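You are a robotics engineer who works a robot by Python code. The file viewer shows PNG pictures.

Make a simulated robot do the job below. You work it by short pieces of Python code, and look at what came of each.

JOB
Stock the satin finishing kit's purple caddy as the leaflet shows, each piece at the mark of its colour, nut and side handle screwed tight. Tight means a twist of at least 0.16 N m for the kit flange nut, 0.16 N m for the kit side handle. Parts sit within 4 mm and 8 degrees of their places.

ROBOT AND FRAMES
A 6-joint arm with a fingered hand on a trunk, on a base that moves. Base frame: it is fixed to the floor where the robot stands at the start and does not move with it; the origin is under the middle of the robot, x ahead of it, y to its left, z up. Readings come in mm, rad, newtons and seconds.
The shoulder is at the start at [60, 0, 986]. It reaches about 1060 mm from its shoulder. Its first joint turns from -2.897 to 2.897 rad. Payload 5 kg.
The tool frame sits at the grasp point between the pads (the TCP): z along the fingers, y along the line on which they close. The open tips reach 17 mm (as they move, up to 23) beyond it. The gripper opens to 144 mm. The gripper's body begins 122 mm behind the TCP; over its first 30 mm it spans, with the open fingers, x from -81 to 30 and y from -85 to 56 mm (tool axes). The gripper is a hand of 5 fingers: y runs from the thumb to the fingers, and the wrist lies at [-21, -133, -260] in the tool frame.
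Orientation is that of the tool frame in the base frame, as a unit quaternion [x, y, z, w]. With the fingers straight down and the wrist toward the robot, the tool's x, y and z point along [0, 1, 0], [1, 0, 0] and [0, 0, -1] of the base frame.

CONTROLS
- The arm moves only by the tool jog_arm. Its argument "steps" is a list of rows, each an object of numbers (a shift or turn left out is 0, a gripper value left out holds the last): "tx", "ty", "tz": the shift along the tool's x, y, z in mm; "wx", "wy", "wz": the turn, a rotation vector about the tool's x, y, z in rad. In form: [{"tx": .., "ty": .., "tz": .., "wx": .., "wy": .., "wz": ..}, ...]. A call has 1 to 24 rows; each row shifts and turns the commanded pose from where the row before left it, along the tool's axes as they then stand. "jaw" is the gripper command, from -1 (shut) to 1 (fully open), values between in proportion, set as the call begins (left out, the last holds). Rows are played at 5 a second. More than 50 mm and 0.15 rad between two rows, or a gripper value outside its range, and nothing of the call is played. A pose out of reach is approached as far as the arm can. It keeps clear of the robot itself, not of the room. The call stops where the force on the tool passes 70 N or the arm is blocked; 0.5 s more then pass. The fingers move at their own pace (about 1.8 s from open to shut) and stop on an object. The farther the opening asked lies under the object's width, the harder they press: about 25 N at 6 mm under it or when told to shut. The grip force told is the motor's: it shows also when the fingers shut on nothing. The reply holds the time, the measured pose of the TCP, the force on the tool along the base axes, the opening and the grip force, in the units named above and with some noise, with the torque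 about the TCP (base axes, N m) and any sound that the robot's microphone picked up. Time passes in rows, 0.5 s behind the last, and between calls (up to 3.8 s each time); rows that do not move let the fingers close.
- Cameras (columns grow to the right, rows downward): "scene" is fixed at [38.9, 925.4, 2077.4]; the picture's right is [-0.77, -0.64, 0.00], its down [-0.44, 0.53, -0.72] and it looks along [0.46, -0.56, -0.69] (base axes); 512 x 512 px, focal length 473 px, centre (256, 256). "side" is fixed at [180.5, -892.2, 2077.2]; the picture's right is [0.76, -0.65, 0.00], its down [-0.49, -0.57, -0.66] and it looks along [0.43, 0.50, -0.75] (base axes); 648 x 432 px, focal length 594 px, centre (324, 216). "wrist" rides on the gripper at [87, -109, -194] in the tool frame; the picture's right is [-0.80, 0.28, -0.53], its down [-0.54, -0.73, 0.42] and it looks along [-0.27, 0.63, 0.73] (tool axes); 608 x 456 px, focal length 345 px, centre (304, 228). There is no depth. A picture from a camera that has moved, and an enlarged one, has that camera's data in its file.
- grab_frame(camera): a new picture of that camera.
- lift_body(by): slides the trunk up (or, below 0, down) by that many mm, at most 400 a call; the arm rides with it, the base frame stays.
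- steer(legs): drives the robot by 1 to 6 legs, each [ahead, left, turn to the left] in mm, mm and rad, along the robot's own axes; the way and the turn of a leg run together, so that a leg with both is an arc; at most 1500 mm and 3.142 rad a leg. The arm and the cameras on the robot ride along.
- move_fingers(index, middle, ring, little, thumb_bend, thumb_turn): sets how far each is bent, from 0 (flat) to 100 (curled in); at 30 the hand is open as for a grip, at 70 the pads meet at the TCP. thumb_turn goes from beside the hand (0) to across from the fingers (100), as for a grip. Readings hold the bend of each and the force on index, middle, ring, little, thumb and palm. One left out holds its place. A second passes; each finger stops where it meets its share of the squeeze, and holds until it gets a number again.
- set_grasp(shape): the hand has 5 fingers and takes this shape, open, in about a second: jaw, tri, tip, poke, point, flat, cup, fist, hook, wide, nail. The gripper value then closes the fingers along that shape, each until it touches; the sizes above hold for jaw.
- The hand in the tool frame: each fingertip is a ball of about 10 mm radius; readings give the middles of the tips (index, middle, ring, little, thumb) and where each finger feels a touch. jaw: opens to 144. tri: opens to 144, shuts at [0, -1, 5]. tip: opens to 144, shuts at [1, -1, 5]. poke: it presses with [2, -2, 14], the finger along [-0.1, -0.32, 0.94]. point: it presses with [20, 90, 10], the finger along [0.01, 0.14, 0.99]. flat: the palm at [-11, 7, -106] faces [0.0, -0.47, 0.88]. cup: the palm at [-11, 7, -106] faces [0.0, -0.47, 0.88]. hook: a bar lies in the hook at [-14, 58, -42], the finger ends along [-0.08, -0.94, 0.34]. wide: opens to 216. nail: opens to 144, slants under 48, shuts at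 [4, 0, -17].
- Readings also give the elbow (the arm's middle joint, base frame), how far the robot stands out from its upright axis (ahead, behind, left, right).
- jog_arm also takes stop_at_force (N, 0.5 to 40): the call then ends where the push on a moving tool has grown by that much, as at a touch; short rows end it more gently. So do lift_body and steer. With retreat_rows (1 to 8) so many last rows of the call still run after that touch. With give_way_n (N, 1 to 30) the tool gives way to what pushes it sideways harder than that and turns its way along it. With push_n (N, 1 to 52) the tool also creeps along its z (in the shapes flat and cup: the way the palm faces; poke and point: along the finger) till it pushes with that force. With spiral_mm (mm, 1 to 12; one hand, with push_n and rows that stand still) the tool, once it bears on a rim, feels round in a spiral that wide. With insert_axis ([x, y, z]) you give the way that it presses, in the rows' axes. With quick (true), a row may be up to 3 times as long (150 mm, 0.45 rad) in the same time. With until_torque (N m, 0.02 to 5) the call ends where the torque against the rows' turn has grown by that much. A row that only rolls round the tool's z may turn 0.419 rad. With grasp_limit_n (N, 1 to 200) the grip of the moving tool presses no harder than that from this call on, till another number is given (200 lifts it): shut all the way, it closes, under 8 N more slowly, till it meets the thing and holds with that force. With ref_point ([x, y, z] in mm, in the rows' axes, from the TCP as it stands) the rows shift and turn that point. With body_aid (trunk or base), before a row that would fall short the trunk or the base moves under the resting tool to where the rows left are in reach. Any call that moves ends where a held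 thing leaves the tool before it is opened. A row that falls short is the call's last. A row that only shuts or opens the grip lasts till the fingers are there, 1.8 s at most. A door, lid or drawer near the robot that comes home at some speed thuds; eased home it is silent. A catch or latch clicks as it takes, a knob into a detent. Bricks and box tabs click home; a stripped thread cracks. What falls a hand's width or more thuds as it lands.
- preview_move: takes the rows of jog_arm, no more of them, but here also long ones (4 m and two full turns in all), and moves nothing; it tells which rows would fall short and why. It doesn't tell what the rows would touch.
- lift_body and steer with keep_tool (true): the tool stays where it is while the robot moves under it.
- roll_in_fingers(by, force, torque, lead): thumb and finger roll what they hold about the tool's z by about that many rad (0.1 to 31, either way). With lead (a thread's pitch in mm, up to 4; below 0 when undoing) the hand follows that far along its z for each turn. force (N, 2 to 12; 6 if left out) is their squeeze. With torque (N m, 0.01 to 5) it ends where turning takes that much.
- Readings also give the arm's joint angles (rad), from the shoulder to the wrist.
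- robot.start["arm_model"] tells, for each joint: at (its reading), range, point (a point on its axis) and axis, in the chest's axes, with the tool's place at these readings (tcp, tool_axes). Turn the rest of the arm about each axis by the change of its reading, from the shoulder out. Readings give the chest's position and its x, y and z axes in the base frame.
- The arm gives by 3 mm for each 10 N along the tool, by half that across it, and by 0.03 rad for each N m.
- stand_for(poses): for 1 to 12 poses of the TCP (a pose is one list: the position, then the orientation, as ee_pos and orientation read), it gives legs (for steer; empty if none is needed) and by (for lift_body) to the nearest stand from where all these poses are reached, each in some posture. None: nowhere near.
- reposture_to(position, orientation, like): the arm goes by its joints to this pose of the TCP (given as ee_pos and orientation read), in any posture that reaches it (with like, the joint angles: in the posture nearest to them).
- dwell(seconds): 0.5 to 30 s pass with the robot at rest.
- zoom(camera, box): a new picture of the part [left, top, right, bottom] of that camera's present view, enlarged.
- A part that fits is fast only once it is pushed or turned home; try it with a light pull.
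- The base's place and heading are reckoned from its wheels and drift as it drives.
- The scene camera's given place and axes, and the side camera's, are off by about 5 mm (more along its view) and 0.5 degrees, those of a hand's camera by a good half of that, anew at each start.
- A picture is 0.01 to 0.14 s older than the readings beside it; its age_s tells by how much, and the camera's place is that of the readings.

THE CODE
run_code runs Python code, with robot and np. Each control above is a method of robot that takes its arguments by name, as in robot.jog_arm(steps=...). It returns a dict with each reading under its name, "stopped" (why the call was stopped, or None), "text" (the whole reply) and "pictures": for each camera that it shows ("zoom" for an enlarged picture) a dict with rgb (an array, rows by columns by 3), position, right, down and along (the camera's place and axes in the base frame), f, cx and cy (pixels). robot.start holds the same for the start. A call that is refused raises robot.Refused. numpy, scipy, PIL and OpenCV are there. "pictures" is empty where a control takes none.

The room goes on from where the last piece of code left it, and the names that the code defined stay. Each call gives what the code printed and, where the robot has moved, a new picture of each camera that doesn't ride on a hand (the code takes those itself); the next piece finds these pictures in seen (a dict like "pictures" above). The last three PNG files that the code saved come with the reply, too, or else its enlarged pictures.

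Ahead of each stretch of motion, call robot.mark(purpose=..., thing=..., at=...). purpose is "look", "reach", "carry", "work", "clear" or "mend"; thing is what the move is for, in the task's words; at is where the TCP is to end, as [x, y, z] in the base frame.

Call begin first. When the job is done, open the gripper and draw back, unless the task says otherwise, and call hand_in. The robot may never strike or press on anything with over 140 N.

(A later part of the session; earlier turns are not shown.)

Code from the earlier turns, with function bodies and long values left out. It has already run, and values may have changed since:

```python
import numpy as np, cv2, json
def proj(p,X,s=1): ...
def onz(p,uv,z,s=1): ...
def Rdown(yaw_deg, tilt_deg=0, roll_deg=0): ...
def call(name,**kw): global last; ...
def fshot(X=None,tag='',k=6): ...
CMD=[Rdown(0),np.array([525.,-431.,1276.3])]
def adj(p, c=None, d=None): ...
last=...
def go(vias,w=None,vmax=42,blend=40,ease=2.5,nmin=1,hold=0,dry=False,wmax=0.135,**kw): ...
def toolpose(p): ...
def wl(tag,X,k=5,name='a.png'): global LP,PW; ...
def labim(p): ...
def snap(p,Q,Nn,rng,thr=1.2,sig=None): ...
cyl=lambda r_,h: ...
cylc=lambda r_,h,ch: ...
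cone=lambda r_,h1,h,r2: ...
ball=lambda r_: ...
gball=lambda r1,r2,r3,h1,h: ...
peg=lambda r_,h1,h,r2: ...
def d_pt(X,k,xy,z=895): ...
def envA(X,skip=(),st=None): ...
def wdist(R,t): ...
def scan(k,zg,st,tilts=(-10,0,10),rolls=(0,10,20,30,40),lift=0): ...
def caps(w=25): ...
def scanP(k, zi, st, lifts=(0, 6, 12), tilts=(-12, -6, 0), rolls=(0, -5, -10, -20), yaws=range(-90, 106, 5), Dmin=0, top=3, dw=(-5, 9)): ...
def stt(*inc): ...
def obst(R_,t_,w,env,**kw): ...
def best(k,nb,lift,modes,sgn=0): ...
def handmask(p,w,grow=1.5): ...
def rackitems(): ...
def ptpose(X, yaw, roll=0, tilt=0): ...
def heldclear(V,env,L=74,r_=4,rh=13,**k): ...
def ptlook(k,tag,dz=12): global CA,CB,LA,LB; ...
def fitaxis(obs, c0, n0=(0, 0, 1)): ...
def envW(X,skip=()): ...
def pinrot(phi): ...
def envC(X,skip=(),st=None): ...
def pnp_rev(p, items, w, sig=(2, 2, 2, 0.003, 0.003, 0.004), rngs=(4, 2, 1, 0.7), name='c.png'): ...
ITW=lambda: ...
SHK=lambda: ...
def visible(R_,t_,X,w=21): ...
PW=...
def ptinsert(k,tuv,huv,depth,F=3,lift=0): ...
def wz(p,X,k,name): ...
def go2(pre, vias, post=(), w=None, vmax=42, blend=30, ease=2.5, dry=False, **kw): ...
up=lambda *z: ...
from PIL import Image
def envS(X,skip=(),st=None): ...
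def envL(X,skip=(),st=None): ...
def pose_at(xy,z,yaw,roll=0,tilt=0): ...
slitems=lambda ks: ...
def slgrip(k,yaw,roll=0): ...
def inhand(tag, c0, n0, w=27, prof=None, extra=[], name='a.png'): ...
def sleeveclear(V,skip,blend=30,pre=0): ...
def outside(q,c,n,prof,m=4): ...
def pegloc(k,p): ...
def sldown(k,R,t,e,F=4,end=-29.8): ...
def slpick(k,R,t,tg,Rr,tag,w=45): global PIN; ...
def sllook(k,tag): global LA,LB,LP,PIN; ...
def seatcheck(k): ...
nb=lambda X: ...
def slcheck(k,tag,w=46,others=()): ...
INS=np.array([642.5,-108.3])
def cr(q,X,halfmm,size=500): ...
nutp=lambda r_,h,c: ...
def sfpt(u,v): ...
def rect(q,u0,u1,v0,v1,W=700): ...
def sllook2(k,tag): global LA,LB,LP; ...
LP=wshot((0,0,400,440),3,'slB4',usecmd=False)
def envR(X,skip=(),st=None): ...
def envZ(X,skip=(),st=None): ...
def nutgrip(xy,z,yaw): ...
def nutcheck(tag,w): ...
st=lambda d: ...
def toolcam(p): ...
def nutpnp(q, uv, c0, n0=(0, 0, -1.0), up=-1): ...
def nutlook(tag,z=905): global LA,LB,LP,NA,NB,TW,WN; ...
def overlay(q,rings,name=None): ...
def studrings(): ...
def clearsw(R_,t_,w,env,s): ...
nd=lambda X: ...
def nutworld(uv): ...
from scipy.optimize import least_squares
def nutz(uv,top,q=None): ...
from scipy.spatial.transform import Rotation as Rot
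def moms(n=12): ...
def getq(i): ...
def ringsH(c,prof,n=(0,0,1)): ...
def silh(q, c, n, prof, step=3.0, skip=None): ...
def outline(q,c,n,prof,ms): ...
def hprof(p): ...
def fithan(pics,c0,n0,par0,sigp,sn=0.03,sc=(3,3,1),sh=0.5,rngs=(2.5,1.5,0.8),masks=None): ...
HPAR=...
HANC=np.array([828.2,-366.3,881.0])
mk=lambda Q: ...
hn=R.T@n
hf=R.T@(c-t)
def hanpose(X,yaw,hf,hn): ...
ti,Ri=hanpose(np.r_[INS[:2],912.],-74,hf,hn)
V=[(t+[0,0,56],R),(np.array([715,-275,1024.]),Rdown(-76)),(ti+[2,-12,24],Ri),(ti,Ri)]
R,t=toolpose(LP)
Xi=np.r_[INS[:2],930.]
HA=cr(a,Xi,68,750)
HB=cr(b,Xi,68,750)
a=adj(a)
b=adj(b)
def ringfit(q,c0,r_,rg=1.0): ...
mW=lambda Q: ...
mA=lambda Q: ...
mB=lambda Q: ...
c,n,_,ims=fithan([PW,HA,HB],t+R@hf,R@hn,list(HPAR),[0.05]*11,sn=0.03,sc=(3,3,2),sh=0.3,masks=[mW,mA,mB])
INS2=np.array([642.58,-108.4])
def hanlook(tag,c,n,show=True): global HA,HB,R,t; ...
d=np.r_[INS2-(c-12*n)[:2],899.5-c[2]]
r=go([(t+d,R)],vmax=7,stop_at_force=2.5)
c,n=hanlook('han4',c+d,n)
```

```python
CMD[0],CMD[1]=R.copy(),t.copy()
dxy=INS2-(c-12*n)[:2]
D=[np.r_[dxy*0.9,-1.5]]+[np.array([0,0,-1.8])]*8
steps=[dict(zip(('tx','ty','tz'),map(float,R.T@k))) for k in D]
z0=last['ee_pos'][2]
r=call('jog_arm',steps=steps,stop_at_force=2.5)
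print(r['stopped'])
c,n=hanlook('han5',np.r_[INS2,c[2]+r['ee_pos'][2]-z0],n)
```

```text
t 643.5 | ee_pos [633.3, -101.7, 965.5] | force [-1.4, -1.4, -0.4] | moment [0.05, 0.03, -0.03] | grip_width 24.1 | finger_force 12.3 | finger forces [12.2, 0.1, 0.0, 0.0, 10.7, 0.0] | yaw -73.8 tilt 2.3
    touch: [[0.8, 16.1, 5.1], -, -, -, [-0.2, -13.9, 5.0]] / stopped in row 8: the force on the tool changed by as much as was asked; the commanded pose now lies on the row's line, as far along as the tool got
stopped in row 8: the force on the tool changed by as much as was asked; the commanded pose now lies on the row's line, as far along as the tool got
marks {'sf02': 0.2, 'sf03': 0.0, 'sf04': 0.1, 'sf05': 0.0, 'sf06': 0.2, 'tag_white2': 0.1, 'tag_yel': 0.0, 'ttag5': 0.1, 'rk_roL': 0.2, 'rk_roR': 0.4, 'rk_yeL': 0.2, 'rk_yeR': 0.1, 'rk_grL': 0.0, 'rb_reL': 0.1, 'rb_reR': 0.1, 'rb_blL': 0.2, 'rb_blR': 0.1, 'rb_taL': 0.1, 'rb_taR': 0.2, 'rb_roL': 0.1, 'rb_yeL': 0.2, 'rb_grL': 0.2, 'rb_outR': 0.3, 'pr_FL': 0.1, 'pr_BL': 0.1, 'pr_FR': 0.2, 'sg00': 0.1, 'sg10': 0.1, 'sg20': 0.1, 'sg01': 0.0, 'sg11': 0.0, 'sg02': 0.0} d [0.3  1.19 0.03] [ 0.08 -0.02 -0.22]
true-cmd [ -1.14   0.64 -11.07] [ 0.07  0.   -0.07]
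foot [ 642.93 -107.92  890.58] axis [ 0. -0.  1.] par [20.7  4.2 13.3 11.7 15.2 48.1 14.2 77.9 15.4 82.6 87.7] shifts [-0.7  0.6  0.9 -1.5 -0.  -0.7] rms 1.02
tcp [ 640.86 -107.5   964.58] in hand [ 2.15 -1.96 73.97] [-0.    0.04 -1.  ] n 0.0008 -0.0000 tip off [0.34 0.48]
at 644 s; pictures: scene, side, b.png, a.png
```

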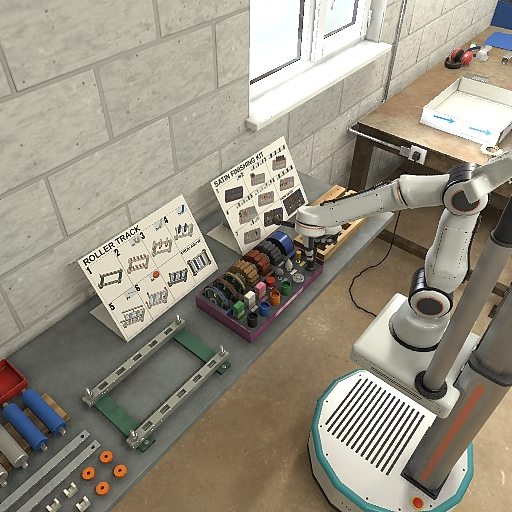

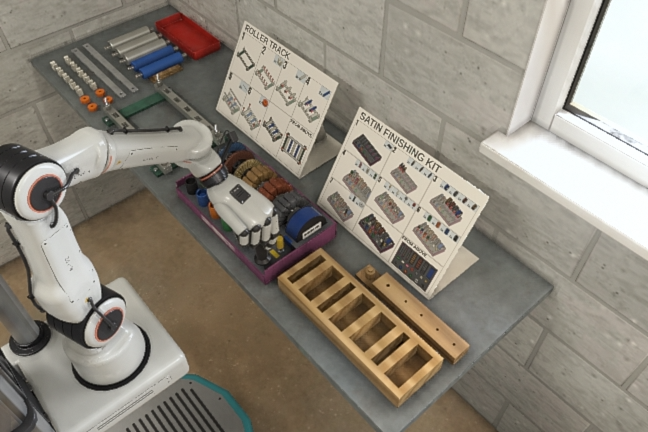

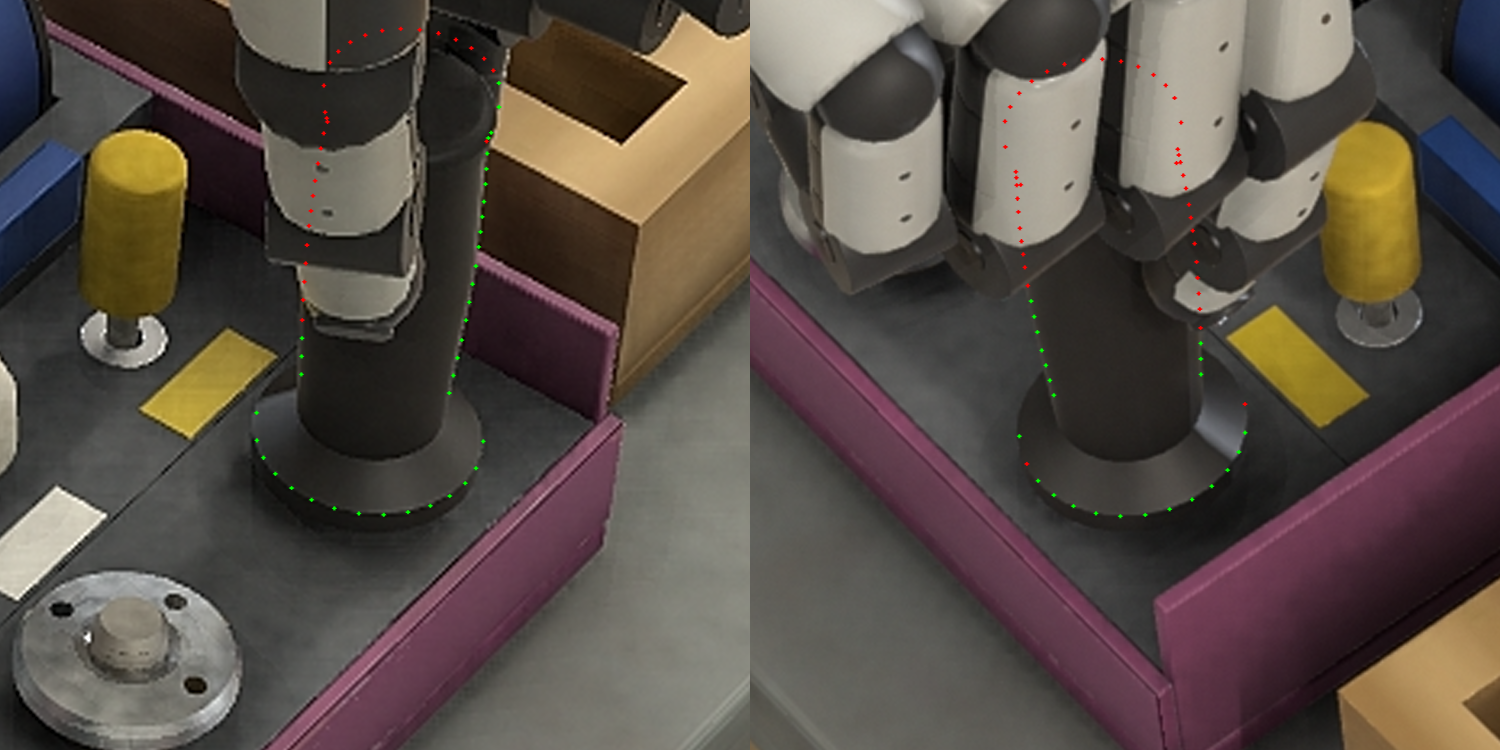

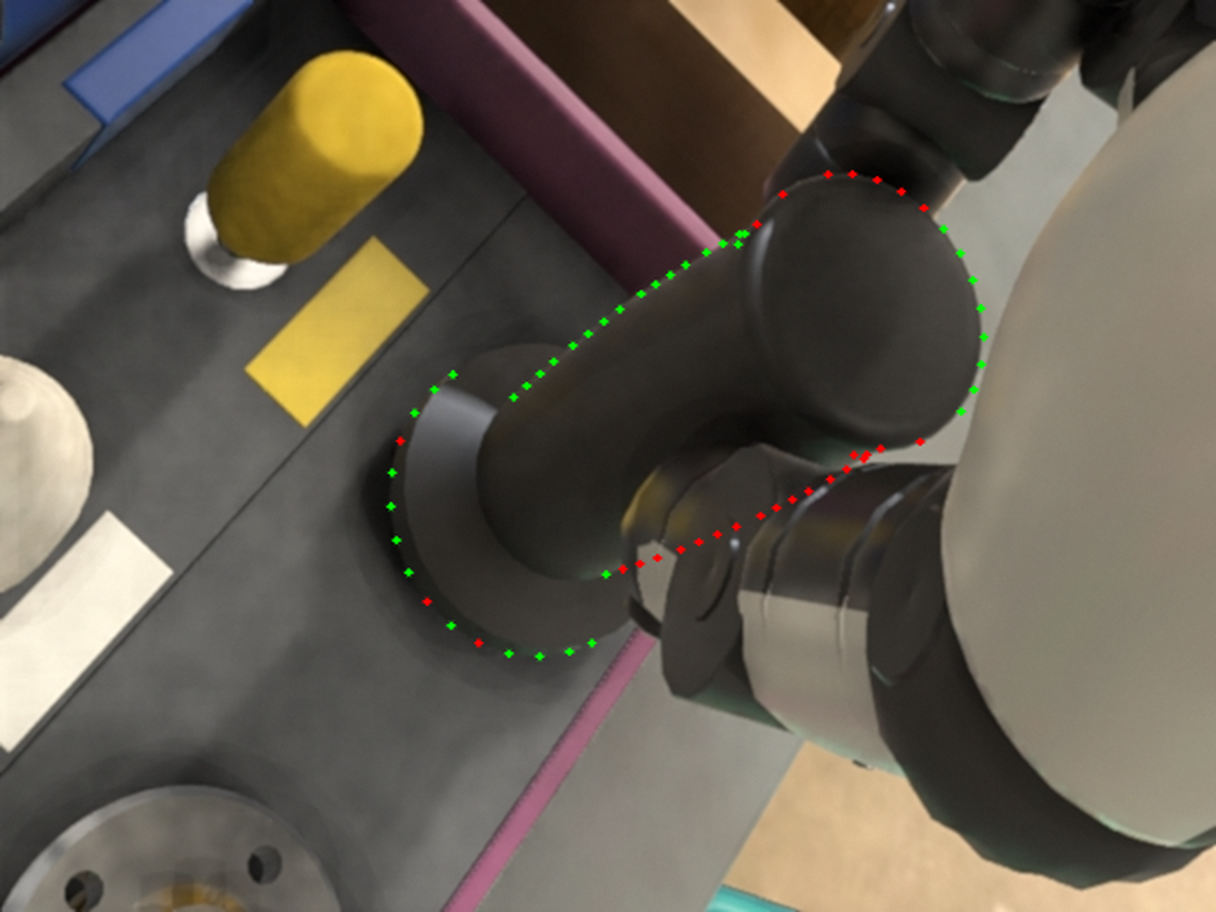

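```python
c,n,_,ims=fithan([PW,HA,HB],np.r_[INS2,887.5],np.array([0,0,1.]),list(HPAR),[0.05]*11,sn=0.03,sc=(3,3,3),sh=0.3,masks=[mW,mA,mB],rngs=(1.2,0.9,0.6))
print('in hand',np.round(R.T@(c-t),2),np.round(R.T@n,3),'n %.4f %.4f'%tuple(n[:2]),'tip off',np.round((c-8*n)[:2]-INS2,2))
Image.fromarray(np.hstack(ims[1:])).save('b.png')
g=robot.dwell(seconds=0.6); print(g['mean force'],g['moment'],g['finger forces'],g['fingertips'][0],g['fingertips'][4])
print(r['text'])
```

```text
foot [ 642.61 -108.12  887.63] axis [ 0.   -0.01  1.  ] par [20.7  4.2 13.3 11.7 15.2 48.1 14.2 77.9 15.5 82.6 87.7] shifts [ 0.1  0.1 -0.1  0.   0.1  0. ] rms 0.59
in hand [ 1.8  -1.97 76.93] [-0.01  0.05 -1.  ] n 0.0003 -0.0136 tip off [0.03 0.39]
[-1.56, -1.94, -0.19] [0.05, 0.0, 0.02] [12.1, 0.0, 0.1, 0.0, 10.5, 0.0] [0.9, 23.2, 6.4] [1.2, -23.2, 4.4]
t: 643.5
ee_pos: [633.3, -101.7, 965.5]
orientation: [0.989, 0.144, 0.001, 0.02]
force: [-1.4, -1.4, -0.4]
moment: [0.05, 0.03, -0.03]
grip_width: 24.1
finger_force: 12.3
shape: tip
bend: [62.0, 100.0, 100.0, 100.0, 64.0, 100.0]
finger forces: [12.2, 0.1, 0.0, 0.0, 10.7, 0.0]
fingertips: [[0.9, 23.2, 6.4], [-12.1, -4.2, -83.1], [-35.3, -5.9, -93.5], [-52.5, -8.1, -99.7], [1.2, -23.2, 4.4]]
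touch: [[0.8, 16.1, 5.1], -, -, -, [-0.2, -13.9, 5.0]]
joint angles: [-0.346, -0.075, 0.0, 2.255, -1.148, 1.363, 1.644]
elbow: [239.5, -95.6, 1422.7]
joints allow a turn about the tool's z of: [2.443, -1.047]
trunk travel left (down, up): [-475.0, 115.0]
robot x, y, heading: [163.0, -99.8, 0.008]
stands out: [535.0, 319.0, 319.0, 319.0]
chest position: [165.0, -99.5, 1066.5]
chest axes: [[0.9999, 0.011, -0.0004], [-0.011, 0.9999, -0.0004], [0.0003, 0.0004, 1.0]]
stopped in row 8: the force on the tool changed by as much as was asked; the commanded pose now lies on the row's line, as far along as the tool got
at 644 s; pictures: scene, side, b.png
```

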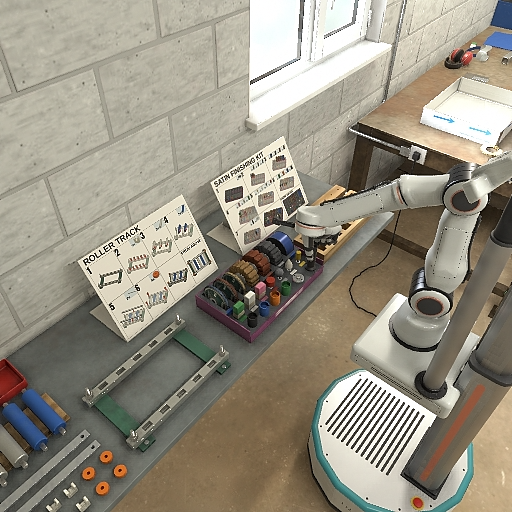

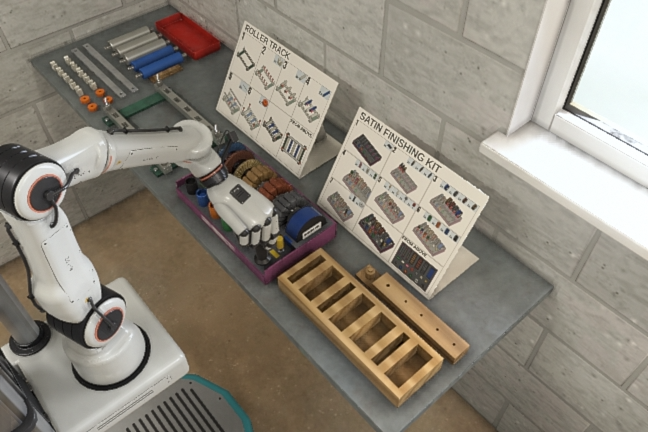

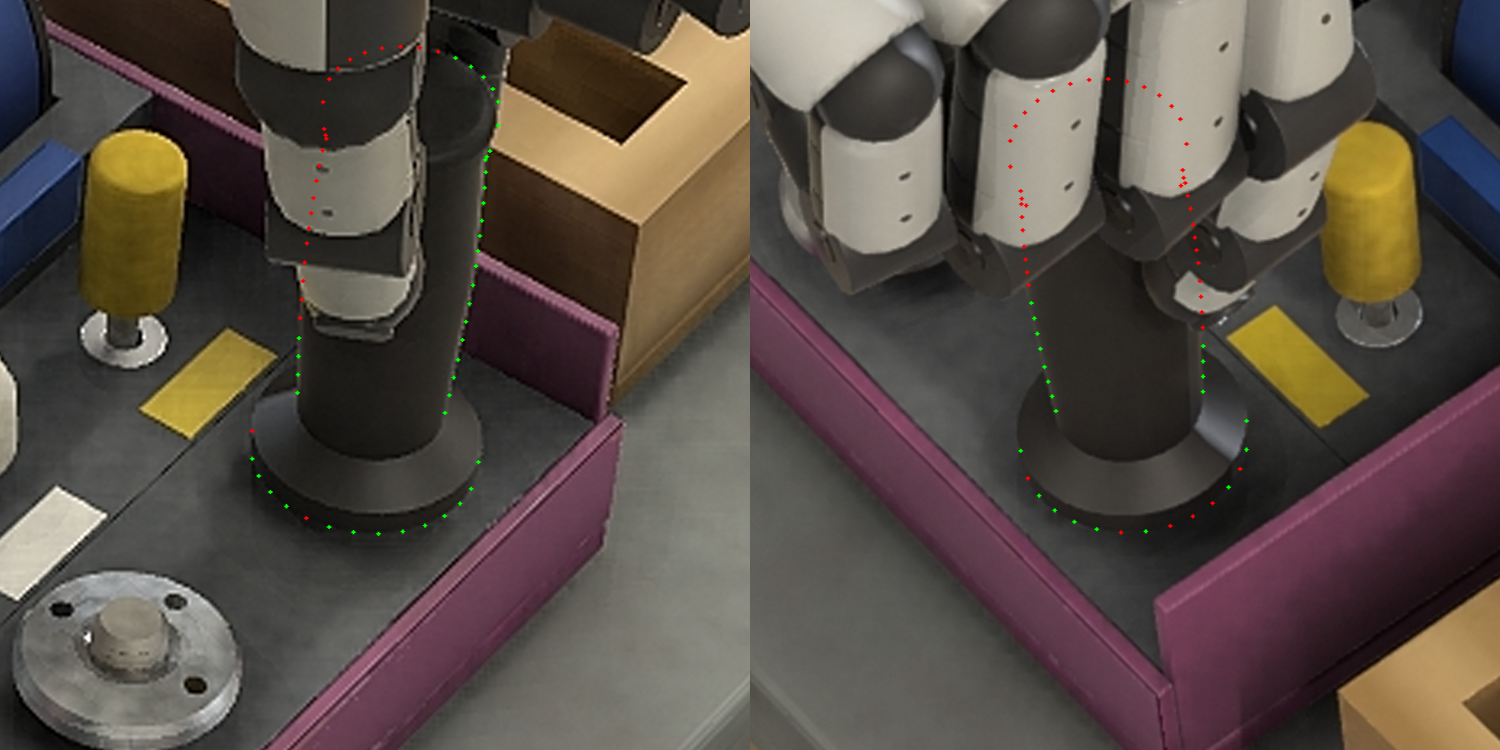

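```python
robot.mark(purpose='work',thing='kit side handle',at=[642,-107,958])
r=call('roll_in_fingers',by=6.3,force=6,lead=1.5)
print(r['text'])
def hanlook2(tag,z):
    global R,t,HA,HB
    wl(tag,np.r_[INS2,z+22],k=3,name='a.png'); R,t=toolpose(LP)
    Xi=np.r_[INS2,905.]
    a,b=fshot(Xi,k=6); a=adj(a); b=adj(b); HA=cr(a,Xi,68,750); HB=cr(b,Xi,68,750)
    out=[]
    for z0 in z+np.array([-1.5,0,1.5]):
        c,n,_,ims=fithan([PW,HA,HB],np.r_[INS2,z0],np.array([0,0,1.]),list(HPAR),[0.05]*11,sn=0.02,sc=(1,1,3),sh=0.2,masks=[mW,mA,mB],rngs=(1.2,0.9,0.6))
        out.append((c,n,ims))
    c,n,ims=out[1]
    print('tcp',np.round(t,2),'in hand',np.round(R.T@(c-t),2))
    Image.fromarray(np.hstack(ims[1:])).save('b.png'); Image.fromarray(ims[0]).resize((1216,912),Image.LANCZOS).save('a.png')
    return c,n
HB0,HA0=HB,HA
c,n=hanlook2('han6',886.0)
```

```text
t 664.6 | ee_pos [633.2, -101.4, 962.5] | force [0.2, 0.3, 0.0] | moment [0.0, 0.01, 0.02] | grip_width 28.2 | finger_force 0.0 | finger forces [0.1, 0.1, 0.0, 0.1, 0.0, 0.0] | yaw -73.8 tilt 2.4
    fingers rolled: 6.336 / strokes: 10
t: 664.6
ee_pos: [633.2, -101.4, 962.5]
orientation: [0.989, 0.144, 0.001, 0.021]
force: [0.2, 0.3, 0.0]
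moment: [0.0, 0.01, 0.02]
grip_width: 28.2
finger_force: 0.0
shape: tip
bend: [61.0, 96.0, 97.0, 99.0, 65.0, 100.0]
finger forces: [0.1, 0.1, 0.0, 0.1, 0.0, 0.0]
fingertips: [[10.3, 25.4, 5.3], [-12.3, -4.4, -73.2], [-34.5, -9.3, -82.7], [-51.8, -10.0, -93.1], [-9.5, -24.1, 4.9]]
joint angles: [-0.347, -0.072, 0.0, 2.257, -1.15, 1.358, 1.651]
elbow: [235.4, -95.5, 1424.4]
trunk travel left (down, up): [-475.0, 115.0]
robot x, y, heading: [163.0, -99.7, 0.008]
stands out: [535.0, 319.0, 319.0, 319.0]
chest position: [165.1, -99.3, 1066.5]
chest axes: [[0.9999, 0.0111, -0.0005], [-0.0111, 0.9999, -0.0006], [0.0004, 0.0006, 1.0]]
fingers rolled: 6.336
strokes: 10
marks {'sf02': 0.2, 'sf03': 0.0, 'sf04': 0.1, 'sf05': 0.0, 'sf06': 0.1, 'tag_white2': 0.1, 'tag_yel': 0.2, 'ttag5': 0.2, 'rk_roR': 0.3, 'rk_yeL': 0.2, 'rk_yeR': 0.2, 'rk_grL': 0.1, 'rb_reL': 0.1, 'rb_reR': 0.1, 'rb_blL': 0.2, 'rb_blR': 0.1, 'rb_taL': 0.1, 'rb_taR': 0.2, 'rb_roL': 0.1, 'rb_yeL': 0.2, 'rb_grL': 0.2, 'rb_outR': 0.4, 'pr_FL': 0.2, 'pr_BL': 0.1, 'pr_FR': 0.1, 'sg00': 0.1, 'sg10': 0.1, 'sg20': 0.1, 'sg01': 0.0, 'sg11': 0.0, 'sg02': 0.0} d [0.98 1.47 0.27] [ 0.08  0.   -0.21]
true-cmd [ -0.73   0.98 -12.62] [ 0.02 -0.02 -0.01]
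foot [ 642.56 -108.19  886.03] axis [-0.   -0.01  1.  ] par [20.7  4.2 13.3 11.7 15.3 48.1 14.2 77.9 15.5 82.6 87.7] shifts [ 0.  -0.1 -0.1  0.  -0.   0.1] rms 0.55
foot [ 642.55 -108.18  886.04] axis [-0.   -0.01  1.  ] par [20.7  4.2 13.3 11.7 15.3 48.1 14.2 77.9 15.5 82.6 87.7] shifts [ 0.  -0.1 -0.1  0.  -0.   0.1] rms 0.55
foot [ 642.54 -108.18  886.05] axis [ 0.   -0.01  1.  ] par [20.7  4.2 13.3 11.7 15.3 48.1 14.2 77.9 15.5 82.6 87.7] shifts [ 0.  -0.1 -0.1  0.  -0.   0.1] rms 0.55
tcp [ 641.28 -107.15  963.04] in hand [ 1.22 -1.79 76.98]
at 665 s; pictures: scene, side, b.png, a.png
```

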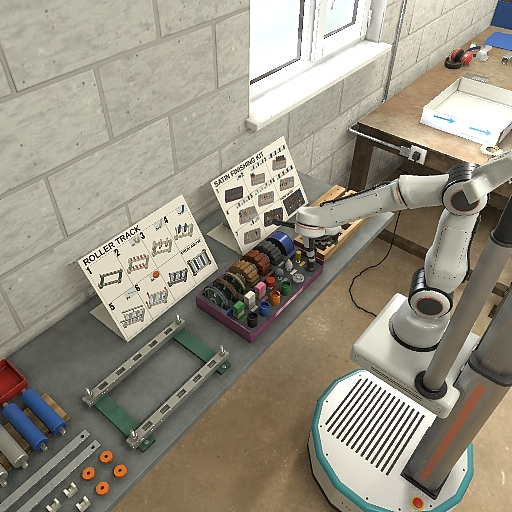

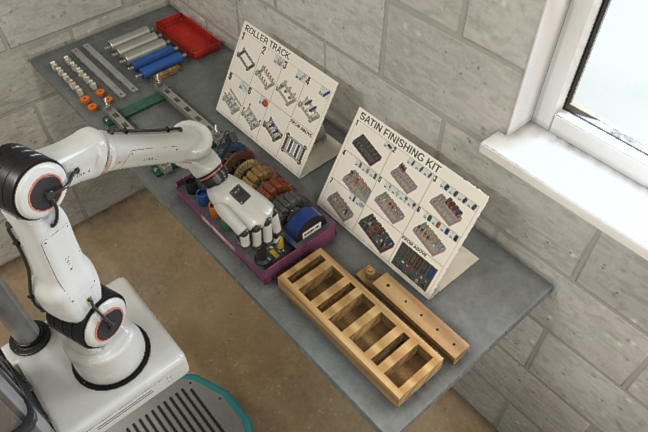

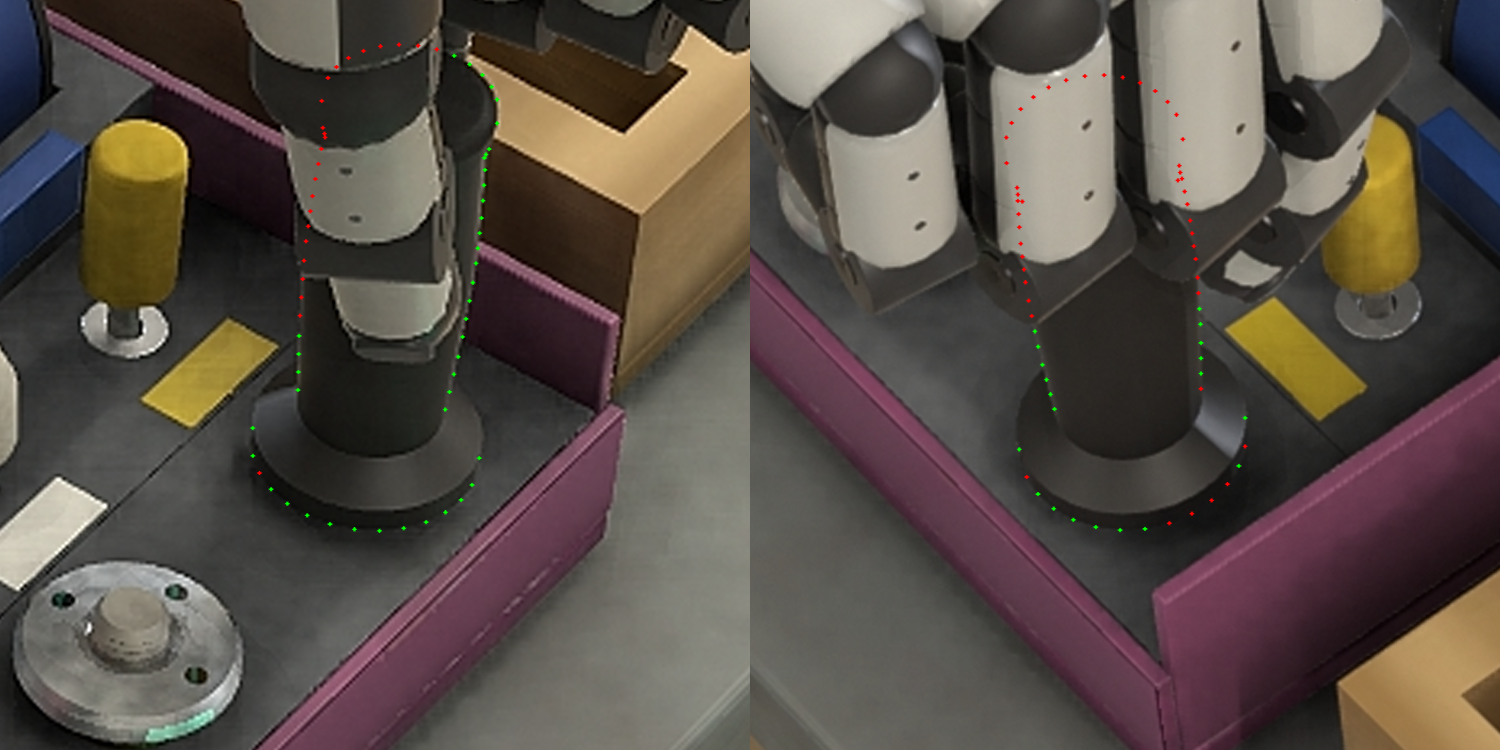

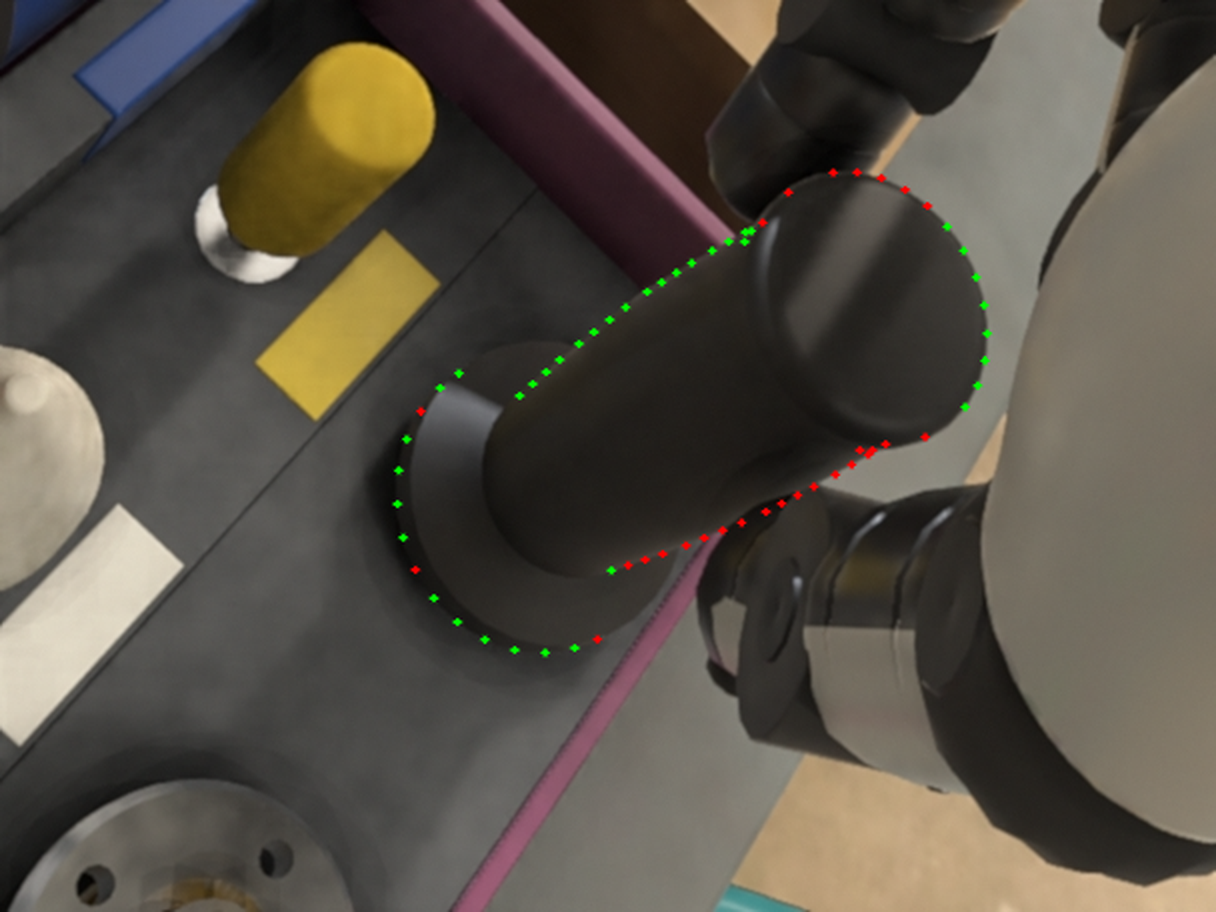

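```python
r=call('roll_in_fingers',by=13.2,force=6,lead=1.5)
print(r['stopped'],r['text'][-200:])
c,n=hanlook2('han7',883.0)
```

```text
t 722.4 | ee_pos [636.7, -105.1, 960.1] | force [0.7, -0.8, -0.3] | moment [0.04, 0.01, -0.01] | grip_width 34.5 | finger_force 0.2 | finger forces [0.1, 0.0, 0.0, 0.1, 0.1, 0.1] | yaw -127.1 tilt 2.3
    mean force: [-0.28, -0.4, -0.26] / fingers rolled: 13.195 / strokes: 19
None s out: [634.0, 319.0, 319.0, 319.0]
chest position: [165.5, -99.3, 1066.5]
chest axes: [[0.9999, 0.0111, -0.0008], [-0.0111, 0.9999, -0.0006], [0.0008, 0.0006, 1.0]]
fingers rolled: 13.195
strokes: 19
marks {'rk_brL': 0.1, 'rk_brR': 0.1, 'rk_reL': 0.2, 'rk_reR': 0.3, 'rk_blL': 0.3, 'rk_blR': 0.2, 'rk_taL': 0.2, 'rk_taR': 0.1, 'rk_roL': 0.1, 'rk_roR': 0.2, 'rk_yeL': 0.1, 'rb_reL': 0.1, 'rb_reR': 0.1, 'rb_blL': 0.2, 'rb_blR': 0.1, 'rb_taL': 0.2, 'rb_taR': 0.0, 'rb_roL': 0.1, 'pr_FL': 0.3} d [-0.29  1.87  0.4 ] [ 0.03  0.   -0.1 ]
true-cmd [  0.96  -0.95 -15.94] [  0.35  -1.95 -53.11]
foot [ 642.58 -108.16  882.88] axis [-0. -0.  1.] par [20.7  4.2 13.3 11.7 15.2 48.1 14.2 77.9 15.5 82.6 87.7] shifts [ 0.  -0.  -0.1 -0.  -0.   0.1] rms 0.65
foot [ 642.58 -108.18  882.83] axis [-0. -0.  1.] par [20.7  4.2 13.2 11.7 15.2 48.1 14.2 77.9 15.5 82.6 87.7] shifts [ 0.  -0.  -0.1 -0.  -0.   0.1] rms 0.57
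foot [ 642.57 -108.19  882.85] axis [-0. -0.  1.] par [20.7  4.2 13.3 11.7 15.2 48.1 14.2 77.9 15.5 82.6 87.7] shifts [ 0.  -0.  -0.1 -0.  -0.   0.1] rms 0.6
tcp [ 642.96 -109.08  959.72] in hand [-2.94 -2.72 76.79]
at 722 s; pictures: scene, side, b.png, a.png
```

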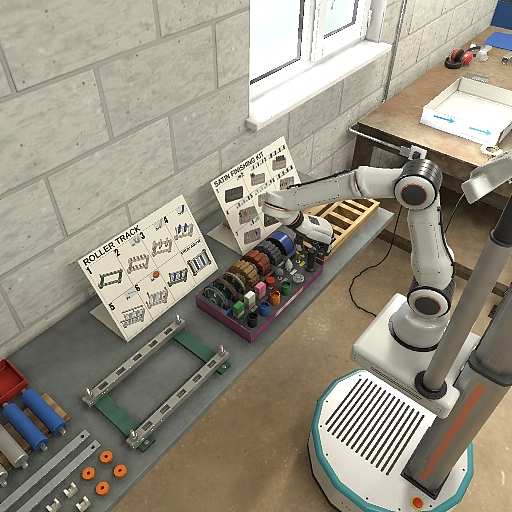

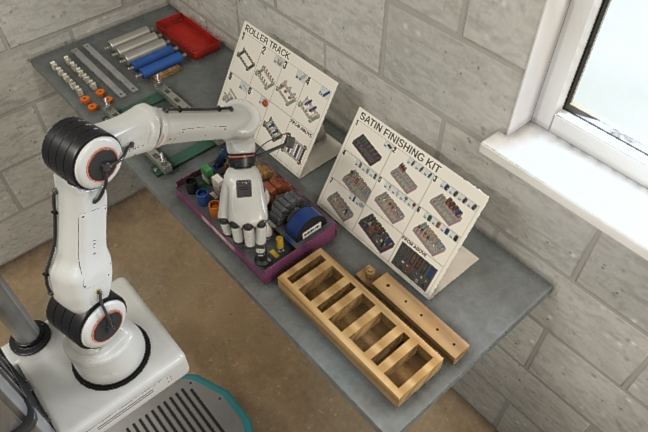

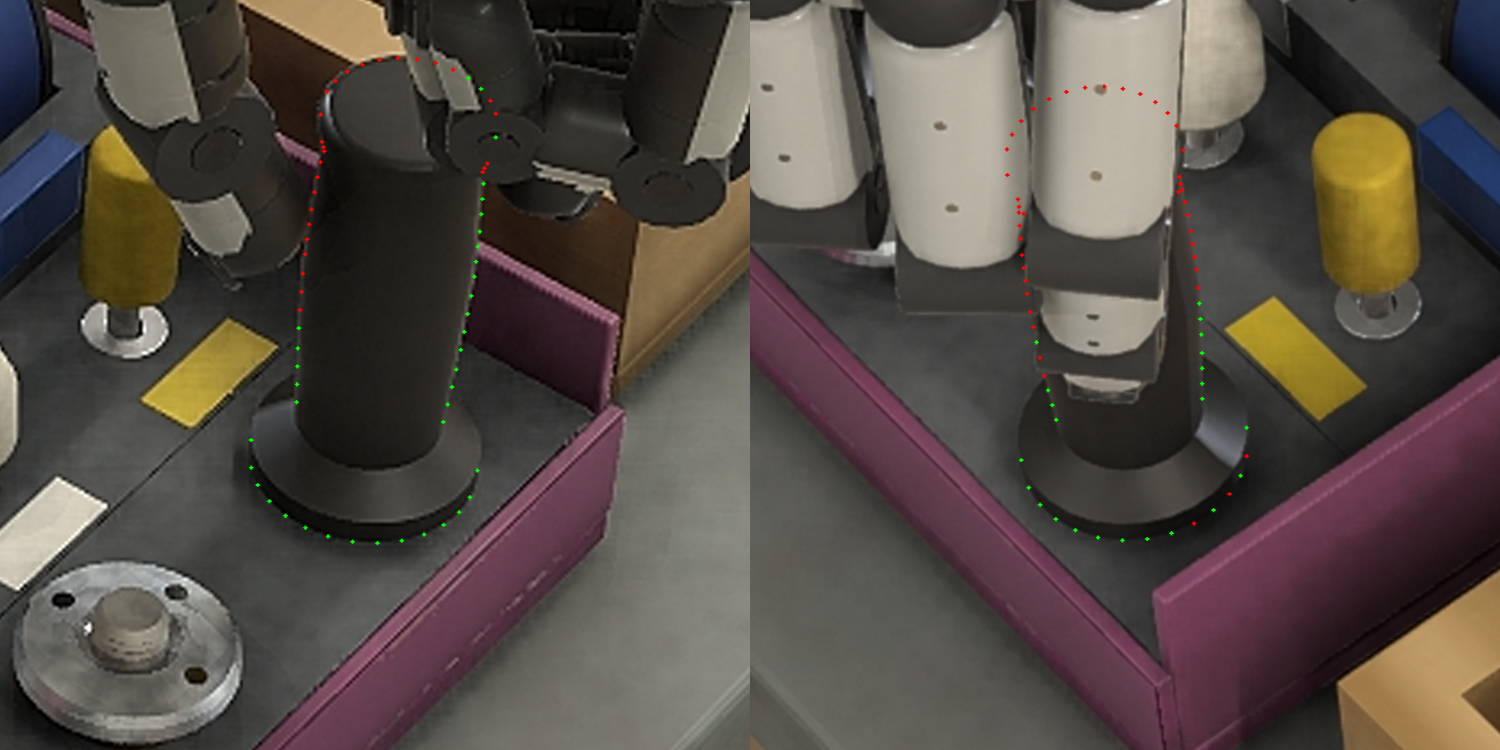

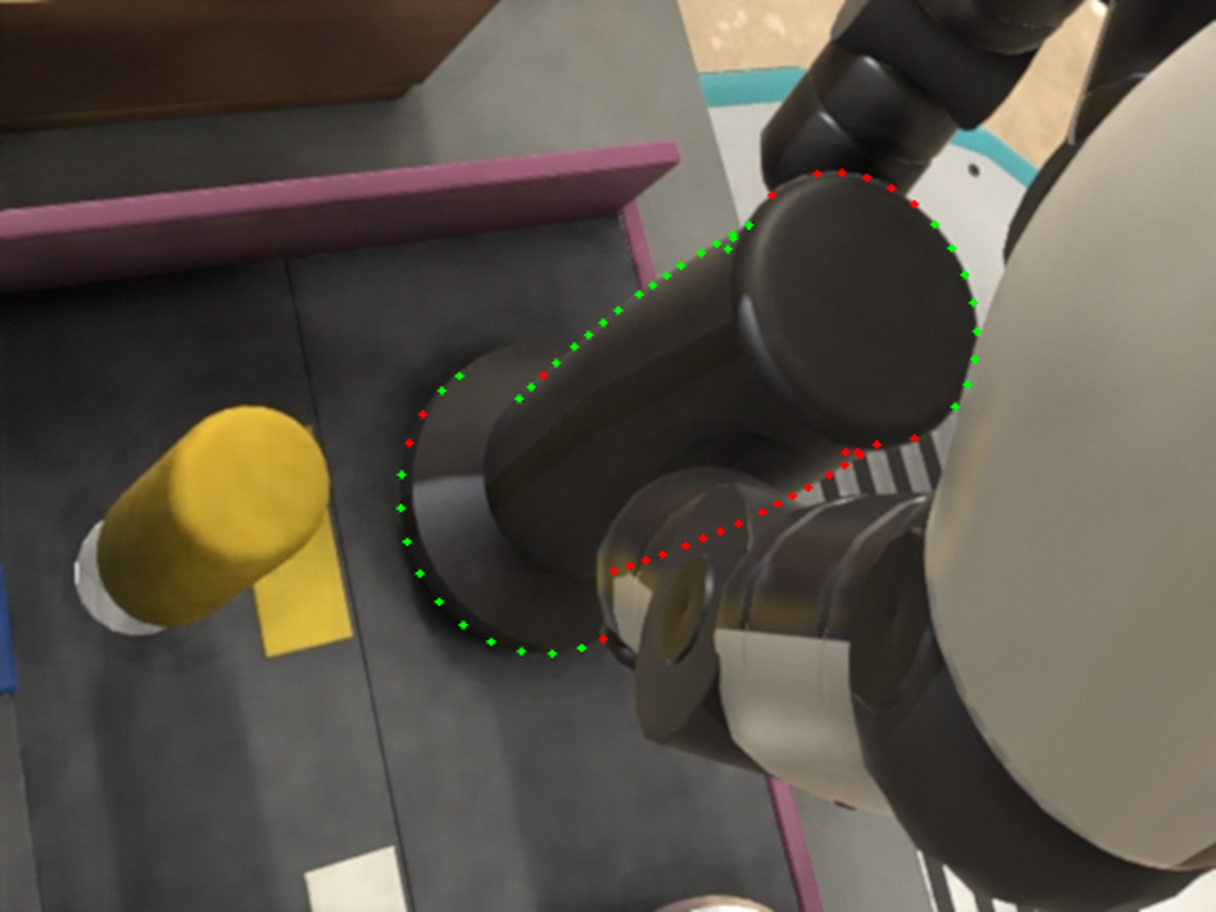

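```python
print(r['fingertips'][0],r['fingertips'][4])
ax=np.r_[642.58,-108.25,952.5]
print('axis in tool',np.round(R.T@(ax-t),2))
CMD[0],CMD[1]=R.copy(),t.copy()
Rn=Rdown(-125); tn=np.r_[ax[:2],959.5]-Rn@np.array([0.6,0.0,0])
print(np.round(tn-t,2), np.round(np.degrees(Rot.from_matrix(Rn@R.T).as_rotvec()),2))
rows=go([(tn,Rn)],dry=True)[0]; print(rows)
```

```text
[0.1, 28.3, 6.4] [-1.2, -29.4, 4.2]
axis in tool [-1.   -0.64  7.18]
[-0.87  1.17 -0.22] [2.26 0.28 2.07]
1 rows; every row is in reach
fingertips at the last pose, as now bent (base frame): [[618.0, -125.0, 953.0], [626.0, -91.0, 1026.0], [609.0, -73.0, 1038.0], [597.0, -63.0, 1048.0], [650.0, -78.0, 955.0]]
[{'tx': -1.407, 'ty': -0.417, 'tz': 0.167, 'wx': 0.02956, 'wy': -0.02668, 'wz': -0.03614}]
at 722 s; pictures: scene, side
```

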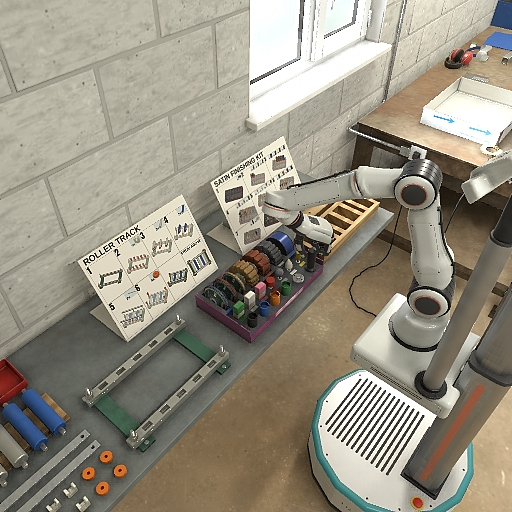

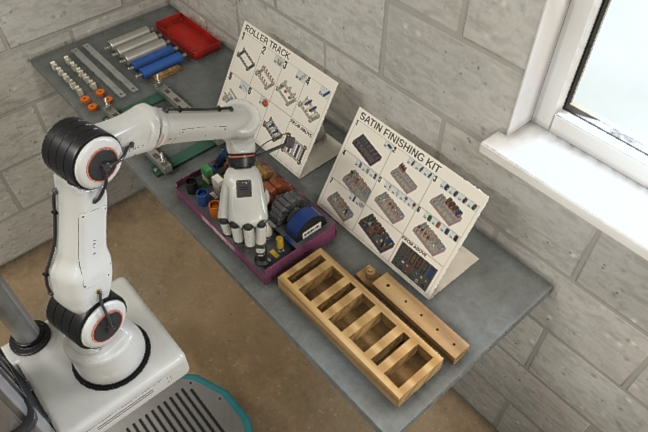

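```python
r=call('jog_arm',steps=[{},{},{}],jaw=-1,grasp_limit_n=25)
print(r['finger forces'],r.get('touch'),r['fingertips'][0],r['fingertips'][4],r['mean force'] if 'mean force' in r else None)
dn=R.T@np.array([0,0,-1.])
tc=np.mean([r['touch'][0],r['touch'][4]],axis=0); print(tc,dn)
mf=np.array(r.get('mean force',r['force']))
if np.linalg.norm(mf)<8:
    row={'wx':float(dn[0]*0.03),'wy':float(dn[1]*0.03),'wz':float(dn[2]*0.03)}
    r=call('jog_arm',steps=[row]*16,until_torque=0.26,ref_point=[float(x) for x in tc])
    print(r['stopped'])
    for i in range(3):
        g=robot.dwell(seconds=0.5); print(g['t'],g['moment'],g.get('mean force'),g.get('touch'),g['finger forces'])
    c,n=hanlook2('han8',882.7)
```

```text
t 724.5 | ee_pos [636.6, -105.3, 959.6] | force [-0.5, -1.5, 0.2] | moment [0.02, 0.02, 0.02] | grip_width 25.1 | finger_force 25.0 | finger forces [23.1, 0.0, 0.0, 0.0, 21.9, 0.0] | yaw -127.0 tilt 2.3
    mean force: [-1.1, -0.21, 0.03] / touch: [[0.0, 14.3, 5.0], -, -, -, [-0.5, -15.9, 4.2]]
[23.1, 0.0, 0.0, 0.0, 21.9, 0.0] [[0.0, 14.3, 5.0], None, None, None, [-0.5, -15.9, 4.2]] [0.7, 21.0, 6.1] [-0.1, -23.8, 4.5] [-1.1, -0.21, 0.03]
[-0.25 -0.8   4.6 ] [-0.03 -0.03  1.  ]
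t 727.0 | ee_pos [636.6, -104.3, 958.8] | force [-0.4, -1.2, -0.4] | moment [-0.02, -0.03, 0.25] | grip_width 24.1 | finger_force 24.9 | finger forces [25.0, 0.0, 0.0, 0.1, 24.1, 0.0] | yaw -136.0 tilt 2.6
    touch: [[-0.4, 14.4, 5.2], -, -, -, [-1.9, -16.0, 4.1]] / stopped in row 7: the torque grew by the amount asked; the commanded pose is now the measured one
stopped in row 7: the torque grew by the amount asked; the commanded pose is now the measured one
727.5 [-0.02, 0.0, 0.27] [-0.11, -0.67, 0.25] [[0.1, 14.3, 5.0], None, None, None, [-1.9, -17.0, 3.7]] [24.9, 0.1, 0.1, 0.0, 24.1, 0.0]
728.0 [-0.05, 0.05, 0.19] [-0.94, 1.14, -0.19] [[0.8, 13.1, 5.3], None, None, None, [-1.7, -16.7, 3.7]] [23.2, 0.0, 0.0, 0.1, 23.5, 0.1]
728.5 [0.0, 0.04, 0.23] [-1.6, 1.52, 0.17] [[1.2, 14.3, 4.4], None, None, None, [-1.1, -16.2, 4.6]] [23.7, 0.0, 0.1, 0.1, 24.2, 0.0]
marks {'tag_yel': 0.2, 'ttag6': 0.1, 'rk_brL': 0.1, 'rk_brR': 0.1, 'rk_reL': 0.1, 'rk_reR': 0.3, 'rk_blL': 0.3, 'rk_blR': 0.1, 'rk_taL': 0.1, 'rk_taR': 0.0, 'rk_roL': 0.2, 'rk_roR': 0.1, 'rb_reL': 0.1, 'rb_reR': 0.1, 'rb_blL': 0.2, 'rb_blR': 0.1, 'rb_taL': 0.1, 'rb_taR': 0.0, 'rb_roL': 0.1} d [-0.52  0.96 -0.53] [ 0.02  0.01 -0.09]
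true-cmd [ 0.12 -0.53 -0.83] [-0.23 -0.53 -8.95]
foot [ 642.63 -108.24  882.67] axis [-0. -0.  1.] par [20.7  4.2 13.2 11.7 15.2 48.1 14.2 77.9 15.5 82.6 87.7] shifts [ 0.  -0.  -0.1 -0.  -0.  -0. ] rms 0.6
foot [ 642.65 -108.24  882.66] axis [-0.01 -0.    1.  ] par [20.7  4.2 13.2 11.7 15.2 48.1 14.2 77.9 15.5 82.6 87.7] shifts [ 0.   0.  -0.1 -0.1 -0.1  0. ] rms 0.6
foot [ 642.61 -108.28  882.71] axis [-0.01 -0.    1.  ] par [20.7  4.2 13.2 11.7 15.2 48.1 14.2 77.9 15.5 82.6 87.7] shifts [ 0.  -0.  -0.1 -0.1 -0.   0. ] rms 0.66
tcp [ 643.08 -109.61  958.89] in hand [-4.08 -2.62 76.08]
at 729 s; pictures: scene, side, b.png, a.png
```

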